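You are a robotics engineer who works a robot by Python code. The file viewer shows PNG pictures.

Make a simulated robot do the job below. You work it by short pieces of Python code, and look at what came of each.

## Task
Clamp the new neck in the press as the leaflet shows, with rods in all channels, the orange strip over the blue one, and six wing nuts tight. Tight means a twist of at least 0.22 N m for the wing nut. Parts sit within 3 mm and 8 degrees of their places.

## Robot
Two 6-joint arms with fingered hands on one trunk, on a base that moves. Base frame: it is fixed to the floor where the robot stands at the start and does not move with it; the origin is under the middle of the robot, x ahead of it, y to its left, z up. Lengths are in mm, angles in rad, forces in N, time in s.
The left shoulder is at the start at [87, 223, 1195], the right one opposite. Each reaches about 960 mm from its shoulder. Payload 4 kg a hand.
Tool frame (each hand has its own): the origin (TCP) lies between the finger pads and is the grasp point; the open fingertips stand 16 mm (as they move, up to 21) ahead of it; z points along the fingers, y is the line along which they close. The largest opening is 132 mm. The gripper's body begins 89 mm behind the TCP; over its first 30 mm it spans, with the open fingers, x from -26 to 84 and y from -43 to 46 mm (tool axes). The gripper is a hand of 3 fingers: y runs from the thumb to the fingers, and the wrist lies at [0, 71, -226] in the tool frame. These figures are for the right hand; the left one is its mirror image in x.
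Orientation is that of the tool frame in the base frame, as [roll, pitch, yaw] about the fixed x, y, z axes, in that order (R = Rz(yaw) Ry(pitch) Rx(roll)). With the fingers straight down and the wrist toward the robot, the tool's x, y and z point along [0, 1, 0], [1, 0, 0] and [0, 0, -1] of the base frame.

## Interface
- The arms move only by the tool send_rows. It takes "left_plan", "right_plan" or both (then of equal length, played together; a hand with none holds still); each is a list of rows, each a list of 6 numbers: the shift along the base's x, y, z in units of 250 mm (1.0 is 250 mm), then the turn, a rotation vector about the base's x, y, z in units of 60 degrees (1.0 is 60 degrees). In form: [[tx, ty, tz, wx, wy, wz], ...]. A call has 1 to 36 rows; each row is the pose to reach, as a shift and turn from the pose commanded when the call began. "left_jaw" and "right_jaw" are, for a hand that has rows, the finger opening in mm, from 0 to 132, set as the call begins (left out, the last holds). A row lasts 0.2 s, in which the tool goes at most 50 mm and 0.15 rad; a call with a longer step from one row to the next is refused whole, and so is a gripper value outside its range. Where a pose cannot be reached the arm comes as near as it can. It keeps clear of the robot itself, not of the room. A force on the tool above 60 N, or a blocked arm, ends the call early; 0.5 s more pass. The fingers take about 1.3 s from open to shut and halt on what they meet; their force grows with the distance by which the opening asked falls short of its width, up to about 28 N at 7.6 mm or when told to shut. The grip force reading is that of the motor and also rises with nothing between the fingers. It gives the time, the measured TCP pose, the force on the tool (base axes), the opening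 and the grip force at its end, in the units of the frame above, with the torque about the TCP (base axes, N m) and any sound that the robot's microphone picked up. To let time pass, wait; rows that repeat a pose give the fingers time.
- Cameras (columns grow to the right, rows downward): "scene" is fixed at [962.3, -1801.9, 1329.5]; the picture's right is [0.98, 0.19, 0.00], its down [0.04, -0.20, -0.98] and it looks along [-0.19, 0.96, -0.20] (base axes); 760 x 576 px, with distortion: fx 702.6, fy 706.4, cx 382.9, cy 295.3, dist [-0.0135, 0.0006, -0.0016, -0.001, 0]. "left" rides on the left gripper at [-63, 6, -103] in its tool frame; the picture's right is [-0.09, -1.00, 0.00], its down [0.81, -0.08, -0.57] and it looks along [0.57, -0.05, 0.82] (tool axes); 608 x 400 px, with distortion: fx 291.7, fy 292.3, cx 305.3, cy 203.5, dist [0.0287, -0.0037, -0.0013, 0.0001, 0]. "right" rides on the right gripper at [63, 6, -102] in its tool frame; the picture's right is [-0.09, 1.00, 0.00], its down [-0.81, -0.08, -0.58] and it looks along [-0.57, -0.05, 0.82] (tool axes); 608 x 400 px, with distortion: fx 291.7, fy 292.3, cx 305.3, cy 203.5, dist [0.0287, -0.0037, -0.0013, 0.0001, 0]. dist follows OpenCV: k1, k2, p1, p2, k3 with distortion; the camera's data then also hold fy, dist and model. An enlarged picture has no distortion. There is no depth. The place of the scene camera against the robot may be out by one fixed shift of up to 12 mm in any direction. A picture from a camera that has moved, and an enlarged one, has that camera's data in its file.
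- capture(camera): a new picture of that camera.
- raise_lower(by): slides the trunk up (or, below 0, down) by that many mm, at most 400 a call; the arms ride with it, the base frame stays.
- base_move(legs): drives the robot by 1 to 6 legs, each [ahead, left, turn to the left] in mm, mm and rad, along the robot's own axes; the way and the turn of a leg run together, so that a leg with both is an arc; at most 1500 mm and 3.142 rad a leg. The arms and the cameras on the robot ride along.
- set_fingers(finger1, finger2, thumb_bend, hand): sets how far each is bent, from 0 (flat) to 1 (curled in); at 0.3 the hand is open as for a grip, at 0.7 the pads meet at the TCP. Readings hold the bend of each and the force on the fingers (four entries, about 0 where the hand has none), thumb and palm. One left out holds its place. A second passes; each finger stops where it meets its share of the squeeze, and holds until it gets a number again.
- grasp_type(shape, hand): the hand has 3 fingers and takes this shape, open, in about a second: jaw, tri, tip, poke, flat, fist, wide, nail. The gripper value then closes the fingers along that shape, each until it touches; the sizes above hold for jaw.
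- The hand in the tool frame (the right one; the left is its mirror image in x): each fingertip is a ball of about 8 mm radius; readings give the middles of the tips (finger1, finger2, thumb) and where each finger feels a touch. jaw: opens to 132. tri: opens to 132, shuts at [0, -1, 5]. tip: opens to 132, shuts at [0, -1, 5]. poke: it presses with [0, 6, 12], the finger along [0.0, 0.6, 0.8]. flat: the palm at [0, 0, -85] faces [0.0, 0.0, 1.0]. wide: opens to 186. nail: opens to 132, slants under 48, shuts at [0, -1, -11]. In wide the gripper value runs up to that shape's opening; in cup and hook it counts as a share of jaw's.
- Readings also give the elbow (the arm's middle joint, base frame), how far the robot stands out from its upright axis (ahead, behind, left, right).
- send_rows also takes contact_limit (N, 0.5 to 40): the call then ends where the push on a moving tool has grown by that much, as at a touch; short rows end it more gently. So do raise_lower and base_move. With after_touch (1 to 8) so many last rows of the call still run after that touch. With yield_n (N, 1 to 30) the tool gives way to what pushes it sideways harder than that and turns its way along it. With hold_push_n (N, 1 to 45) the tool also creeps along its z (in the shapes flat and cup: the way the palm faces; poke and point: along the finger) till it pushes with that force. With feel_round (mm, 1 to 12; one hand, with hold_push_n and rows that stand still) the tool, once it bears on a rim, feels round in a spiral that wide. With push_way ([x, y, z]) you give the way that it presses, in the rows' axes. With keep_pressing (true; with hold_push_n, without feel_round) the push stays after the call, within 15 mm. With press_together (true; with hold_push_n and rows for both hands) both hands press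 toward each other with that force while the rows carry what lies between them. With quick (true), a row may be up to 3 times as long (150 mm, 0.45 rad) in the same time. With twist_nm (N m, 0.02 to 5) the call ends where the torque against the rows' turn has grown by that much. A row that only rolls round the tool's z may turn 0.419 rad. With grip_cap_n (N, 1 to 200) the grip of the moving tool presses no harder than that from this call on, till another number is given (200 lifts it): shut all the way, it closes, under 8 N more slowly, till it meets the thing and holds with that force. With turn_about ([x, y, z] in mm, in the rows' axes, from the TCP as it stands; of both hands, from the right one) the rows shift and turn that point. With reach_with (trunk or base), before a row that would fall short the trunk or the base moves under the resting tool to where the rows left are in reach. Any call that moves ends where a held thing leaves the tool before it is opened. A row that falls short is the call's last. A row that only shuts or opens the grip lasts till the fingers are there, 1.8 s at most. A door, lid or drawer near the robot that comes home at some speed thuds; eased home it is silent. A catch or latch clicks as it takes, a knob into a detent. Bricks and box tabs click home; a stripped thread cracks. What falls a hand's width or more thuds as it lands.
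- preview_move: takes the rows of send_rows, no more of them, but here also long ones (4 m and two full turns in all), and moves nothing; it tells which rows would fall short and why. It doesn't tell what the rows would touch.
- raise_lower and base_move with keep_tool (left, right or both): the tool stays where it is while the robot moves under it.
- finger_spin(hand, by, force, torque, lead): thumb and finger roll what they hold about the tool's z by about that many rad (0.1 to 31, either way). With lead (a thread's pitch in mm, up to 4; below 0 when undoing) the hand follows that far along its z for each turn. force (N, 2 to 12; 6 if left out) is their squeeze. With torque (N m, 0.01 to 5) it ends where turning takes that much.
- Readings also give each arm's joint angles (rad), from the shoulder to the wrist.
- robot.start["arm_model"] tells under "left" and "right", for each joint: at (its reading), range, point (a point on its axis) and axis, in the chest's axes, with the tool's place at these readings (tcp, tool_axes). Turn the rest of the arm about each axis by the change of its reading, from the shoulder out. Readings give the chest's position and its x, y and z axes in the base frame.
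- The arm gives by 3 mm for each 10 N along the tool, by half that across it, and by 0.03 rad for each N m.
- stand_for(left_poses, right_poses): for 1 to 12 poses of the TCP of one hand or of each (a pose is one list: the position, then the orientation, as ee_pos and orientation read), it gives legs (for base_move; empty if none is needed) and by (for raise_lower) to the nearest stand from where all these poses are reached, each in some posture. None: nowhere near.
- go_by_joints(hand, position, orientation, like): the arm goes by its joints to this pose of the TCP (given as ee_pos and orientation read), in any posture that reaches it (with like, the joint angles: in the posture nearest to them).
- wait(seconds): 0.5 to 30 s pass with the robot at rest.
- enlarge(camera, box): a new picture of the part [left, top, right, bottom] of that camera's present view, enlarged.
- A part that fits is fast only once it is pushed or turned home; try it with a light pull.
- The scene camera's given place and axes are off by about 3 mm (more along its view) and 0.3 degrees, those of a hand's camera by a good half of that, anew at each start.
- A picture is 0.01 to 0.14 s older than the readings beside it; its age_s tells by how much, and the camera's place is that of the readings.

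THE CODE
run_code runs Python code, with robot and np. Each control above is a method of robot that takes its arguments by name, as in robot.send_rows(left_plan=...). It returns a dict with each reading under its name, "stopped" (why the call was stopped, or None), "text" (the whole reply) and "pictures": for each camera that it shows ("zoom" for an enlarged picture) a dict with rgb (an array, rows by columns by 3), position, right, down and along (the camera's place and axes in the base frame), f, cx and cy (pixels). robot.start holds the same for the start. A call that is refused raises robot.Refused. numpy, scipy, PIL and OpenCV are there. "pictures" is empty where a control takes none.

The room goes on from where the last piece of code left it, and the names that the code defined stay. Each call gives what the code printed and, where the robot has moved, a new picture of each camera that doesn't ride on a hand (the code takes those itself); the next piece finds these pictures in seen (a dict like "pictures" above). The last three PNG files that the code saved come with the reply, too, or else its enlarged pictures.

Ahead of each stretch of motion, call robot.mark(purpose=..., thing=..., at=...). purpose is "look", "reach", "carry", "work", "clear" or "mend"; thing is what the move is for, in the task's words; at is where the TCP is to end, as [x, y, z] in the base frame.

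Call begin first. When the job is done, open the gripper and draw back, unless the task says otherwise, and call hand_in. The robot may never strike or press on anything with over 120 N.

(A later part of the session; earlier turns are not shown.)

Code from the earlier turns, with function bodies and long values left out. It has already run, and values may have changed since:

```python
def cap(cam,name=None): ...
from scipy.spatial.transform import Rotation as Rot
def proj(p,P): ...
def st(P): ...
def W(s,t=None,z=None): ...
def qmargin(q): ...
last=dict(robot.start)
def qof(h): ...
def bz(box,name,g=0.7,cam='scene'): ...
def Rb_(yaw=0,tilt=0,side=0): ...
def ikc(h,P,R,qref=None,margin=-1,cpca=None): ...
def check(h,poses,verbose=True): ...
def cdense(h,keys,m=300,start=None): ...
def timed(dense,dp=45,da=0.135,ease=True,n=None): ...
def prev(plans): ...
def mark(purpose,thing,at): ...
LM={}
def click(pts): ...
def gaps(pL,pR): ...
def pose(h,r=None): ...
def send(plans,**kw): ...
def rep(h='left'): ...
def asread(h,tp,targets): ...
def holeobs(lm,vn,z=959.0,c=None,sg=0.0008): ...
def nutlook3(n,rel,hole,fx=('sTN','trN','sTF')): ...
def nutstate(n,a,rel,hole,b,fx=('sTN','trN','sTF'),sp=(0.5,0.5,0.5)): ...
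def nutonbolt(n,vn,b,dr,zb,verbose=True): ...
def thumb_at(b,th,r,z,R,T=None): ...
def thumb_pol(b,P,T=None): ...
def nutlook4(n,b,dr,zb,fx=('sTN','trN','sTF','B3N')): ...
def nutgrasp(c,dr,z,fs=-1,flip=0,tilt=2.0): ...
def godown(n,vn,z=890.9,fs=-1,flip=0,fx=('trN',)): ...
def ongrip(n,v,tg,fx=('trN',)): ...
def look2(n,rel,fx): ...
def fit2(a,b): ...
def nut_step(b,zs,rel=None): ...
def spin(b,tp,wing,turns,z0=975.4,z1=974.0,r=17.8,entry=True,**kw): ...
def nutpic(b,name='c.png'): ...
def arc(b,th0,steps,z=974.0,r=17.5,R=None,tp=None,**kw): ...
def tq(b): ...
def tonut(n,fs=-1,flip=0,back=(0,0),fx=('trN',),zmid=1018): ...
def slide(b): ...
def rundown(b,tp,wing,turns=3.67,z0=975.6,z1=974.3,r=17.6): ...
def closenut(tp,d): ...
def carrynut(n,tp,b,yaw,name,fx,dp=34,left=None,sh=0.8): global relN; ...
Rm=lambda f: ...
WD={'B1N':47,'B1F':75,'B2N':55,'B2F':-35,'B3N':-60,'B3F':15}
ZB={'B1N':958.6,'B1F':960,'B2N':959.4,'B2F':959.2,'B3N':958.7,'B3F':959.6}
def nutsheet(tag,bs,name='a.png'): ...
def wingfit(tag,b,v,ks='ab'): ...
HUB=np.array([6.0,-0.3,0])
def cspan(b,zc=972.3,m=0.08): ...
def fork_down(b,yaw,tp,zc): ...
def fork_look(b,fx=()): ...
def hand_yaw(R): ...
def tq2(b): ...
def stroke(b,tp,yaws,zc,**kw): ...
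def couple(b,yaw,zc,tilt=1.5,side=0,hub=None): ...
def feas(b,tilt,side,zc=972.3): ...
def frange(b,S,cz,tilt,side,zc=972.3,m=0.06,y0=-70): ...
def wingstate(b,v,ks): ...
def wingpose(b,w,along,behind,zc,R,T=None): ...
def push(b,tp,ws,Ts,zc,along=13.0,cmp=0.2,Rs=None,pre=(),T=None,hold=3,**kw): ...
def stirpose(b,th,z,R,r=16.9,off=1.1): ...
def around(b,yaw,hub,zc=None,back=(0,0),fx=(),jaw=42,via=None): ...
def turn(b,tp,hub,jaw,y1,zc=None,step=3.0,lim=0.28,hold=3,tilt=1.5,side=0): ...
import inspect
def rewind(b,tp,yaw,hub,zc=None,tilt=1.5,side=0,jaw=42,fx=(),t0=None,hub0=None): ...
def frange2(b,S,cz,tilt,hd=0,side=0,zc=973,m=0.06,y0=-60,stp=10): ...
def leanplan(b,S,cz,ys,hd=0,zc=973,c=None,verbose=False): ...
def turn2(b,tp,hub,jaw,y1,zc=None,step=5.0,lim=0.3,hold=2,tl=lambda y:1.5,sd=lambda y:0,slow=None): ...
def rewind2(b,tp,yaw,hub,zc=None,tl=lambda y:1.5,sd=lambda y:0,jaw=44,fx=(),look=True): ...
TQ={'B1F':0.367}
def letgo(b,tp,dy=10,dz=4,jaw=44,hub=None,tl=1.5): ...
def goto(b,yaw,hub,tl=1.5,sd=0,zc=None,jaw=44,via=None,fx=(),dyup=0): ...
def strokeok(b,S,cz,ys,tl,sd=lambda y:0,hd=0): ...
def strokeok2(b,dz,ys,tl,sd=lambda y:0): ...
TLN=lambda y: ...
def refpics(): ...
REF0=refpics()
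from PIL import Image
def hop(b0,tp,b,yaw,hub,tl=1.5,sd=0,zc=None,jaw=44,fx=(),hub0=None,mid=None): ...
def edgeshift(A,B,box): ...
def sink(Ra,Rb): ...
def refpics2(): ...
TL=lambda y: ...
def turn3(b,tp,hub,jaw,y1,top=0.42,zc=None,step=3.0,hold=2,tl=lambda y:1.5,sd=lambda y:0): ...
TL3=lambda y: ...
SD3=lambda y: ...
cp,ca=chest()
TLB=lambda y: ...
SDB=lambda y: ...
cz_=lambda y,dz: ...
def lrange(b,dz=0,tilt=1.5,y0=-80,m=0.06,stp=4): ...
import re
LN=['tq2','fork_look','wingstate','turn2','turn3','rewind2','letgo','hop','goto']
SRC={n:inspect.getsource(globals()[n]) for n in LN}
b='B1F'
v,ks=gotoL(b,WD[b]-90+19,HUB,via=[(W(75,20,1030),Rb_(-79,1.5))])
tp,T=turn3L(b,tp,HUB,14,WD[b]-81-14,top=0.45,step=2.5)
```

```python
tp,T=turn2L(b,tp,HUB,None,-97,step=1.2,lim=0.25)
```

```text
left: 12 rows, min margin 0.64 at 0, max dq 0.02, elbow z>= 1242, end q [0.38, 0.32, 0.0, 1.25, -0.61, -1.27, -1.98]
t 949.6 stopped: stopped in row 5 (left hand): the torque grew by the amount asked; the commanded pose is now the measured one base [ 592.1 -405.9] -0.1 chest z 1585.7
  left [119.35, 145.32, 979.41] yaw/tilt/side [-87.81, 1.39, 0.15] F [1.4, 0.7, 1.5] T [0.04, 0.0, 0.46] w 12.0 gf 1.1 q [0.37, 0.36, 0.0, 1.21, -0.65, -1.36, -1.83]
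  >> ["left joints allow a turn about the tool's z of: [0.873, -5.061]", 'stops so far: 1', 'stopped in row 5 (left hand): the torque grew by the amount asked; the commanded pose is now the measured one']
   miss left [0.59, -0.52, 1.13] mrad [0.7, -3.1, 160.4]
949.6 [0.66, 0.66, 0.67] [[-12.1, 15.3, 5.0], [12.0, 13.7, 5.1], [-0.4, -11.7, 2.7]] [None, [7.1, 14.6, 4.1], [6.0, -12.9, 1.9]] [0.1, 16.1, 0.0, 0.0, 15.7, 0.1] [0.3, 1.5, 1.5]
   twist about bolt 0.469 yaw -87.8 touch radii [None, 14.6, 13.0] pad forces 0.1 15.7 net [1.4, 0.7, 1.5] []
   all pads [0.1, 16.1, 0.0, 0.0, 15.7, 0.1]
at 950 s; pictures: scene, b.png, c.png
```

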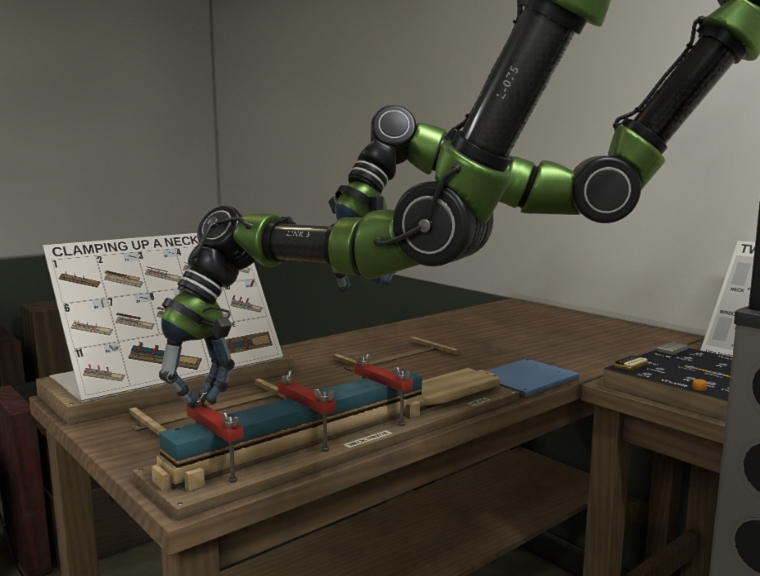

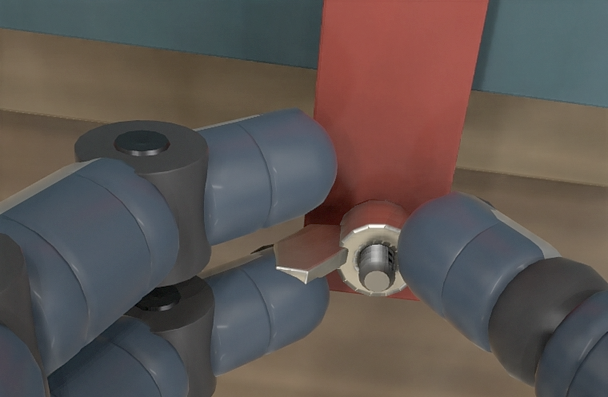

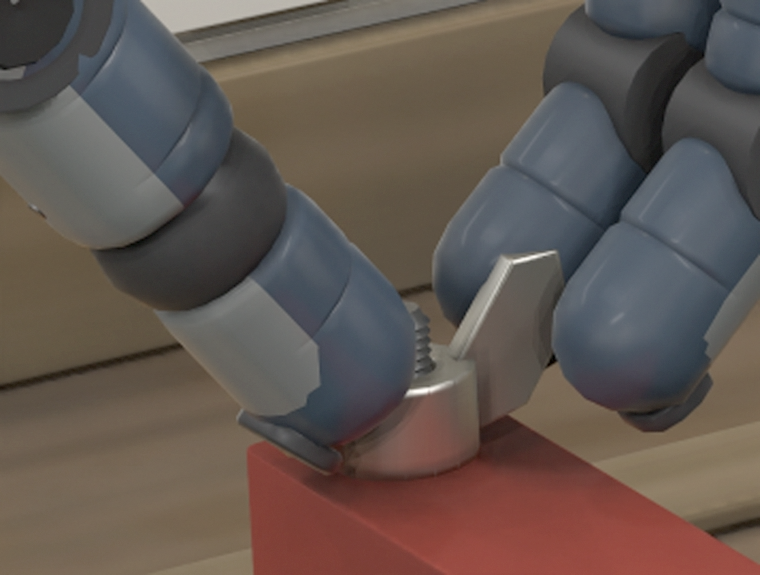

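```python
TQ[b]=T
y0=hand_yaw(tp[1]); z0=st(tp[0])[2]-4.3
T_=asread('left',tp,[couple(b,y0+dy,z0+dz,1.5,hub=HUB) for dy,dz in ((5,0),(9,1.5))])
k=[couple(b,y0+9,z0+28,1.5,hub=HUB),(W(112,110,1065),Rb_(-80,1.5)),(W(95,0,1140),Rb_(-82,1.5))]
pr=T_+timed(cdense('left',k,start=T_[-1]),dp=40); m,_=check('left',pr); g=gaps(pr,[]); print([st(x[0]).round().tolist() for x in pr])
assert g>12 and m>0.03 and prev({'left':pr})
mark('clear','wing nuts',pr[-1][0]); send({'left':pr},left_jaw=60); rep('left')
Image.fromarray(cap('left')['rgb']).save('c.png')
bz([120,330,320,520],'a.png'); bz([300,320,520,470],'b.png');
```

```text
left: 10 rows, min margin 0.24 at 9, max dq 0.15, elbow z>= 1219, end q [0.56, 0.12, 0.0, 2.01, -0.62, -1.77, -2.23]
  arm gap 64 at 2
[[120.0, 145.0, 979.0], [120.0, 145.0, 981.0], [121.0, 146.0, 1002.0], [118.0, 135.0, 1035.0], [113.0, 113.0, 1061.0], [108.0, 89.0, 1086.0], [104.0, 62.0, 1108.0], [99.0, 32.0, 1126.0], [96.0, 10.0, 1136.0], [95.0, -0.0, 1140.0]]
every row is in reach
t 952.2 stopped: None base [ 592.1 -405.9] -0.1 chest z 1585.5
  left [95.73, -0.1, 1138.77] yaw/tilt/side [-82.87, 1.51, 0.09] F [0.5, -0.5, -0.3] T [0.02, -0.01, 0.01] w 60.3 gf 0.1 q [0.56, 0.12, 0.0, 2.01, -0.61, -1.76, -2.24]
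  >> ["left joints allow a turn about the tool's z of: [0.873, -0.349]", 'stops so far: 1']
   miss left [0.73, -0.1, -1.23] mrad [-1.6, -0.4, -15.2]
952.2 [0.52, 0.52, 0.52] [[-12.5, 38.2, 5.2], [12.6, 37.6, 5.3], [0.4, -39.4, 5.5]] None [0.0, 0.1, 0.1, 0.1, 0.0, 0.0] [0.7, 0.1, -0.3]
at 952 s; pictures: scene, c.png, a.png, b.png
```

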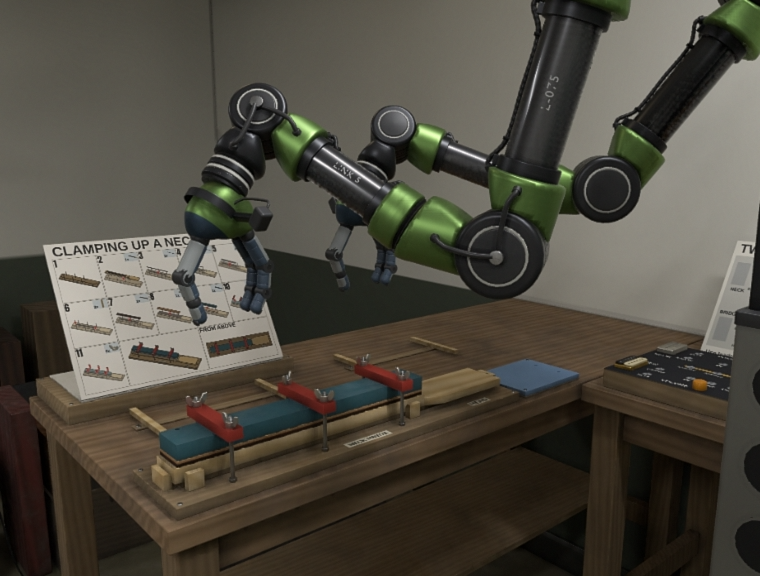

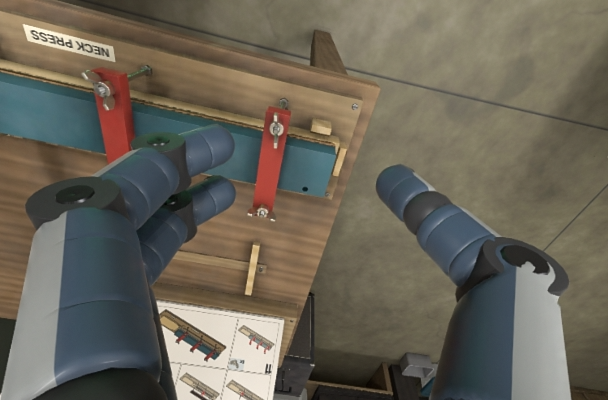

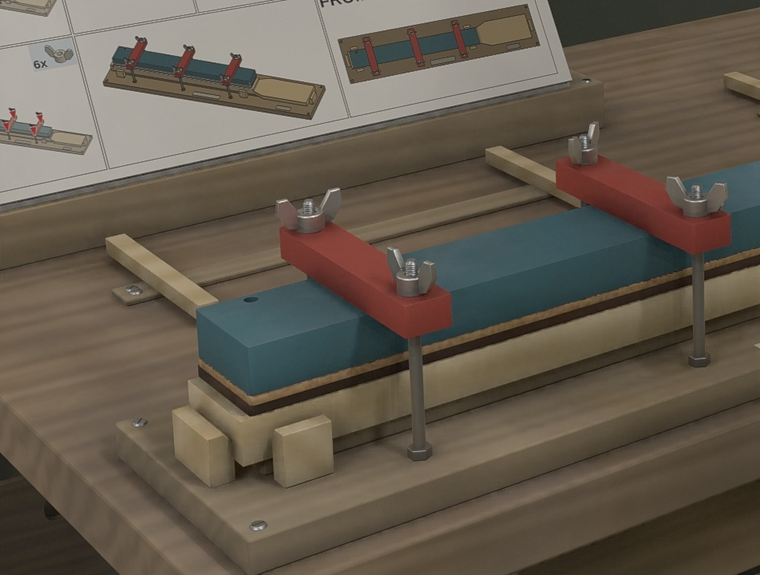

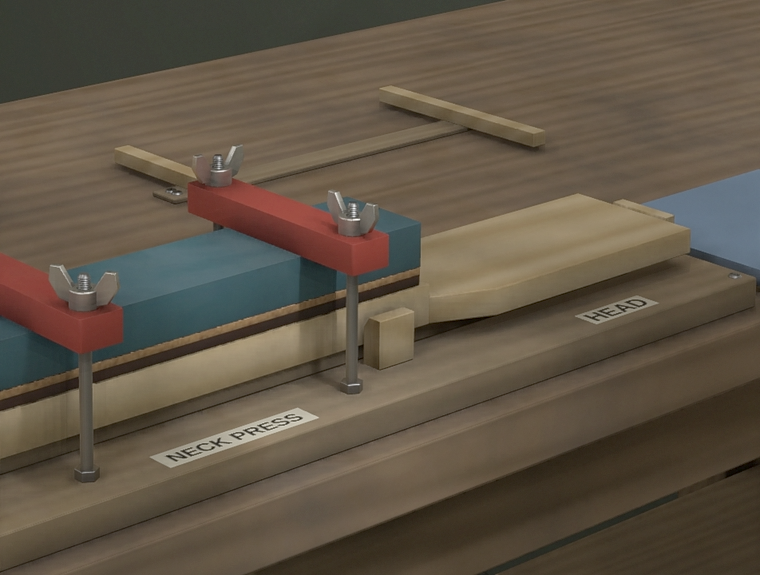

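```python
c=cap('scene'); ims=[]
for bb in ('B1N','B2N','B3N','B1F','B2F','B3F'):
    u,v_=proj(c,LM[bb]); ims.append(robot.enlarge(camera='scene',box=[int(u)-20,int(v_)-10,int(u)+20,int(v_)+20])['pictures']['zoom']['rgb'][::2,::2][:285,:380])
Image.fromarray(np.vstack([np.hstack(ims[:3]),np.hstack(ims[3:])])).save('a.png')
bz([40,225,290,405],'b.png'); bz([145,415,235,495],'c.png')
print(TQ); sink(REF0,refpics2()); print(last['text'][-700:])
```

```text
{'B1F': np.float64(0.4692735788997229), 'B1N': np.float64(0.47166674364225236), 'B2N': np.float64(0.39329644107842676), 'B2F': np.float64(0.3683213539468467), 'B3F': np.float64(0.3553610914659804), 'B3N': np.float64(0.3706383378576486)}
heel [('caul/cork', -0.03), ('caul top far', 0.036), ('table strip', -0.003)]
b1 [('caul/cork', -0.024), ('bar', 0.038), ('caul far', 0.102)]
b2 [('caul/cork', -0.058), ('caul far', 0.069)]
b3 [('caul/cork', 0.058)]
end [('caul/cork', 0.11), ('caul top', 0.138)]
orque: [-0.01, -0.03, -0.01]
right_width: 59.6
right_finger_force: 0.1
right_shape: jaw
right_bend: [0.52, 0.52, 0.52]
right_finger forces: [0.1, 0.0, 0.1, 0.0, 0.1, 0.0]
right_fingertips: [[12.0, 37.9, 4.7], [-12.7, 38.4, 5.4], [-0.7, -38.7, 3.4]]
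right_joint angles: [-0.707, 0.501, 0.0, 1.421, 0.508, -1.47, 2.323]
right_elbow: [1089.3, -641.0, 1274.4]
left joints allow a turn about the tool's z of: [0.873, -0.349]
trunk travel left (down, up): [-839.0, 1.0]
robot x, y, heading: [1228.6, -855.0, 2.469]
stands out: [587.0, 290.0, 570.0, 319.0]
chest position: [1225.3, -853.8, 1585.5]
chest axes: [[-0.7851, 0.6193, -0.0023], [-0.6193, -0.7851, -0.0015], [-0.0028, 0.0003, 1.0]]
stops so far: 1
at 952 s; pictures: a.png, b.png, c.png
```

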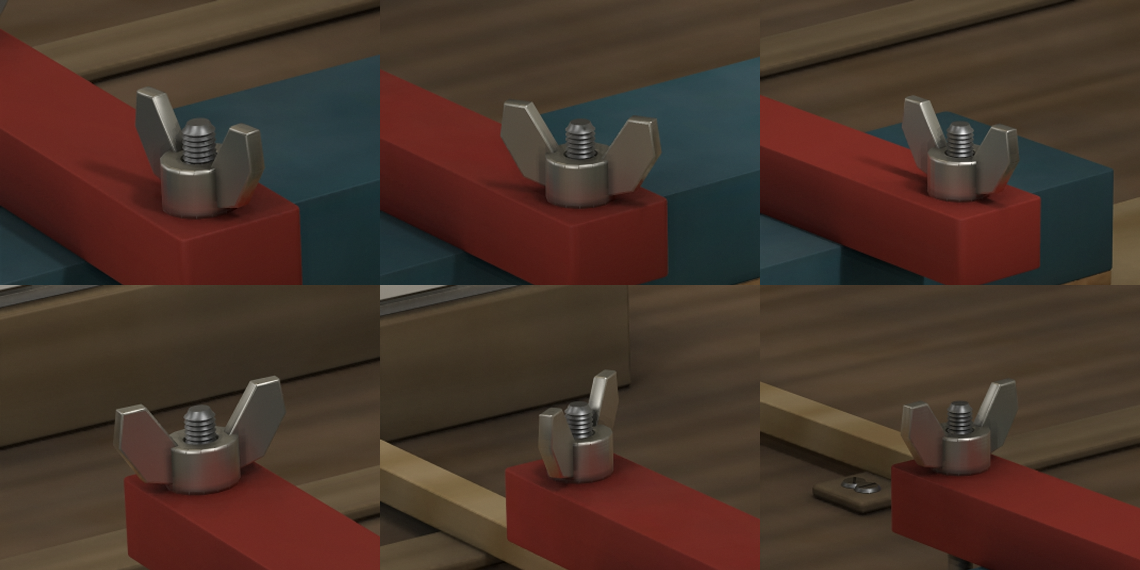

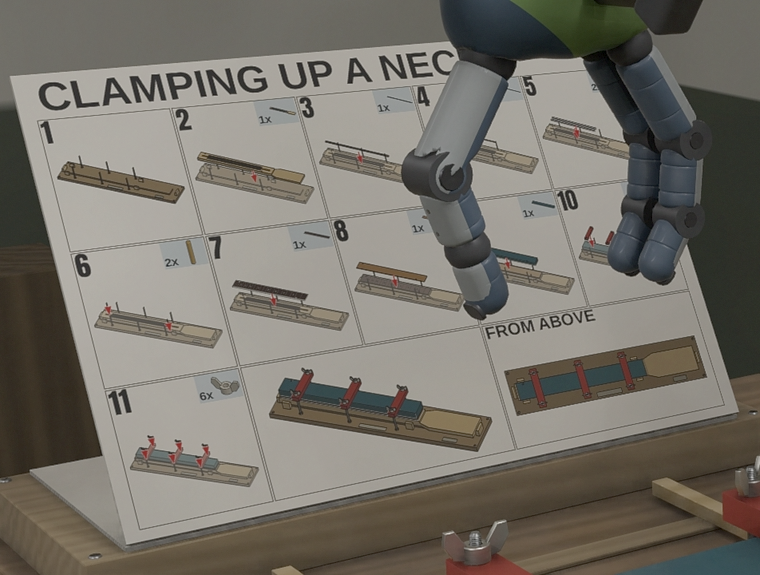

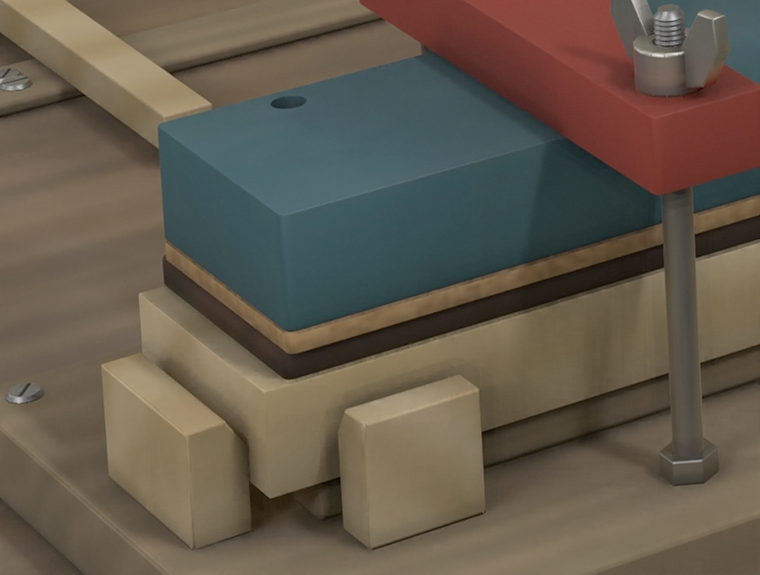

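Request:
hand_in()

```text
Handed in.
```

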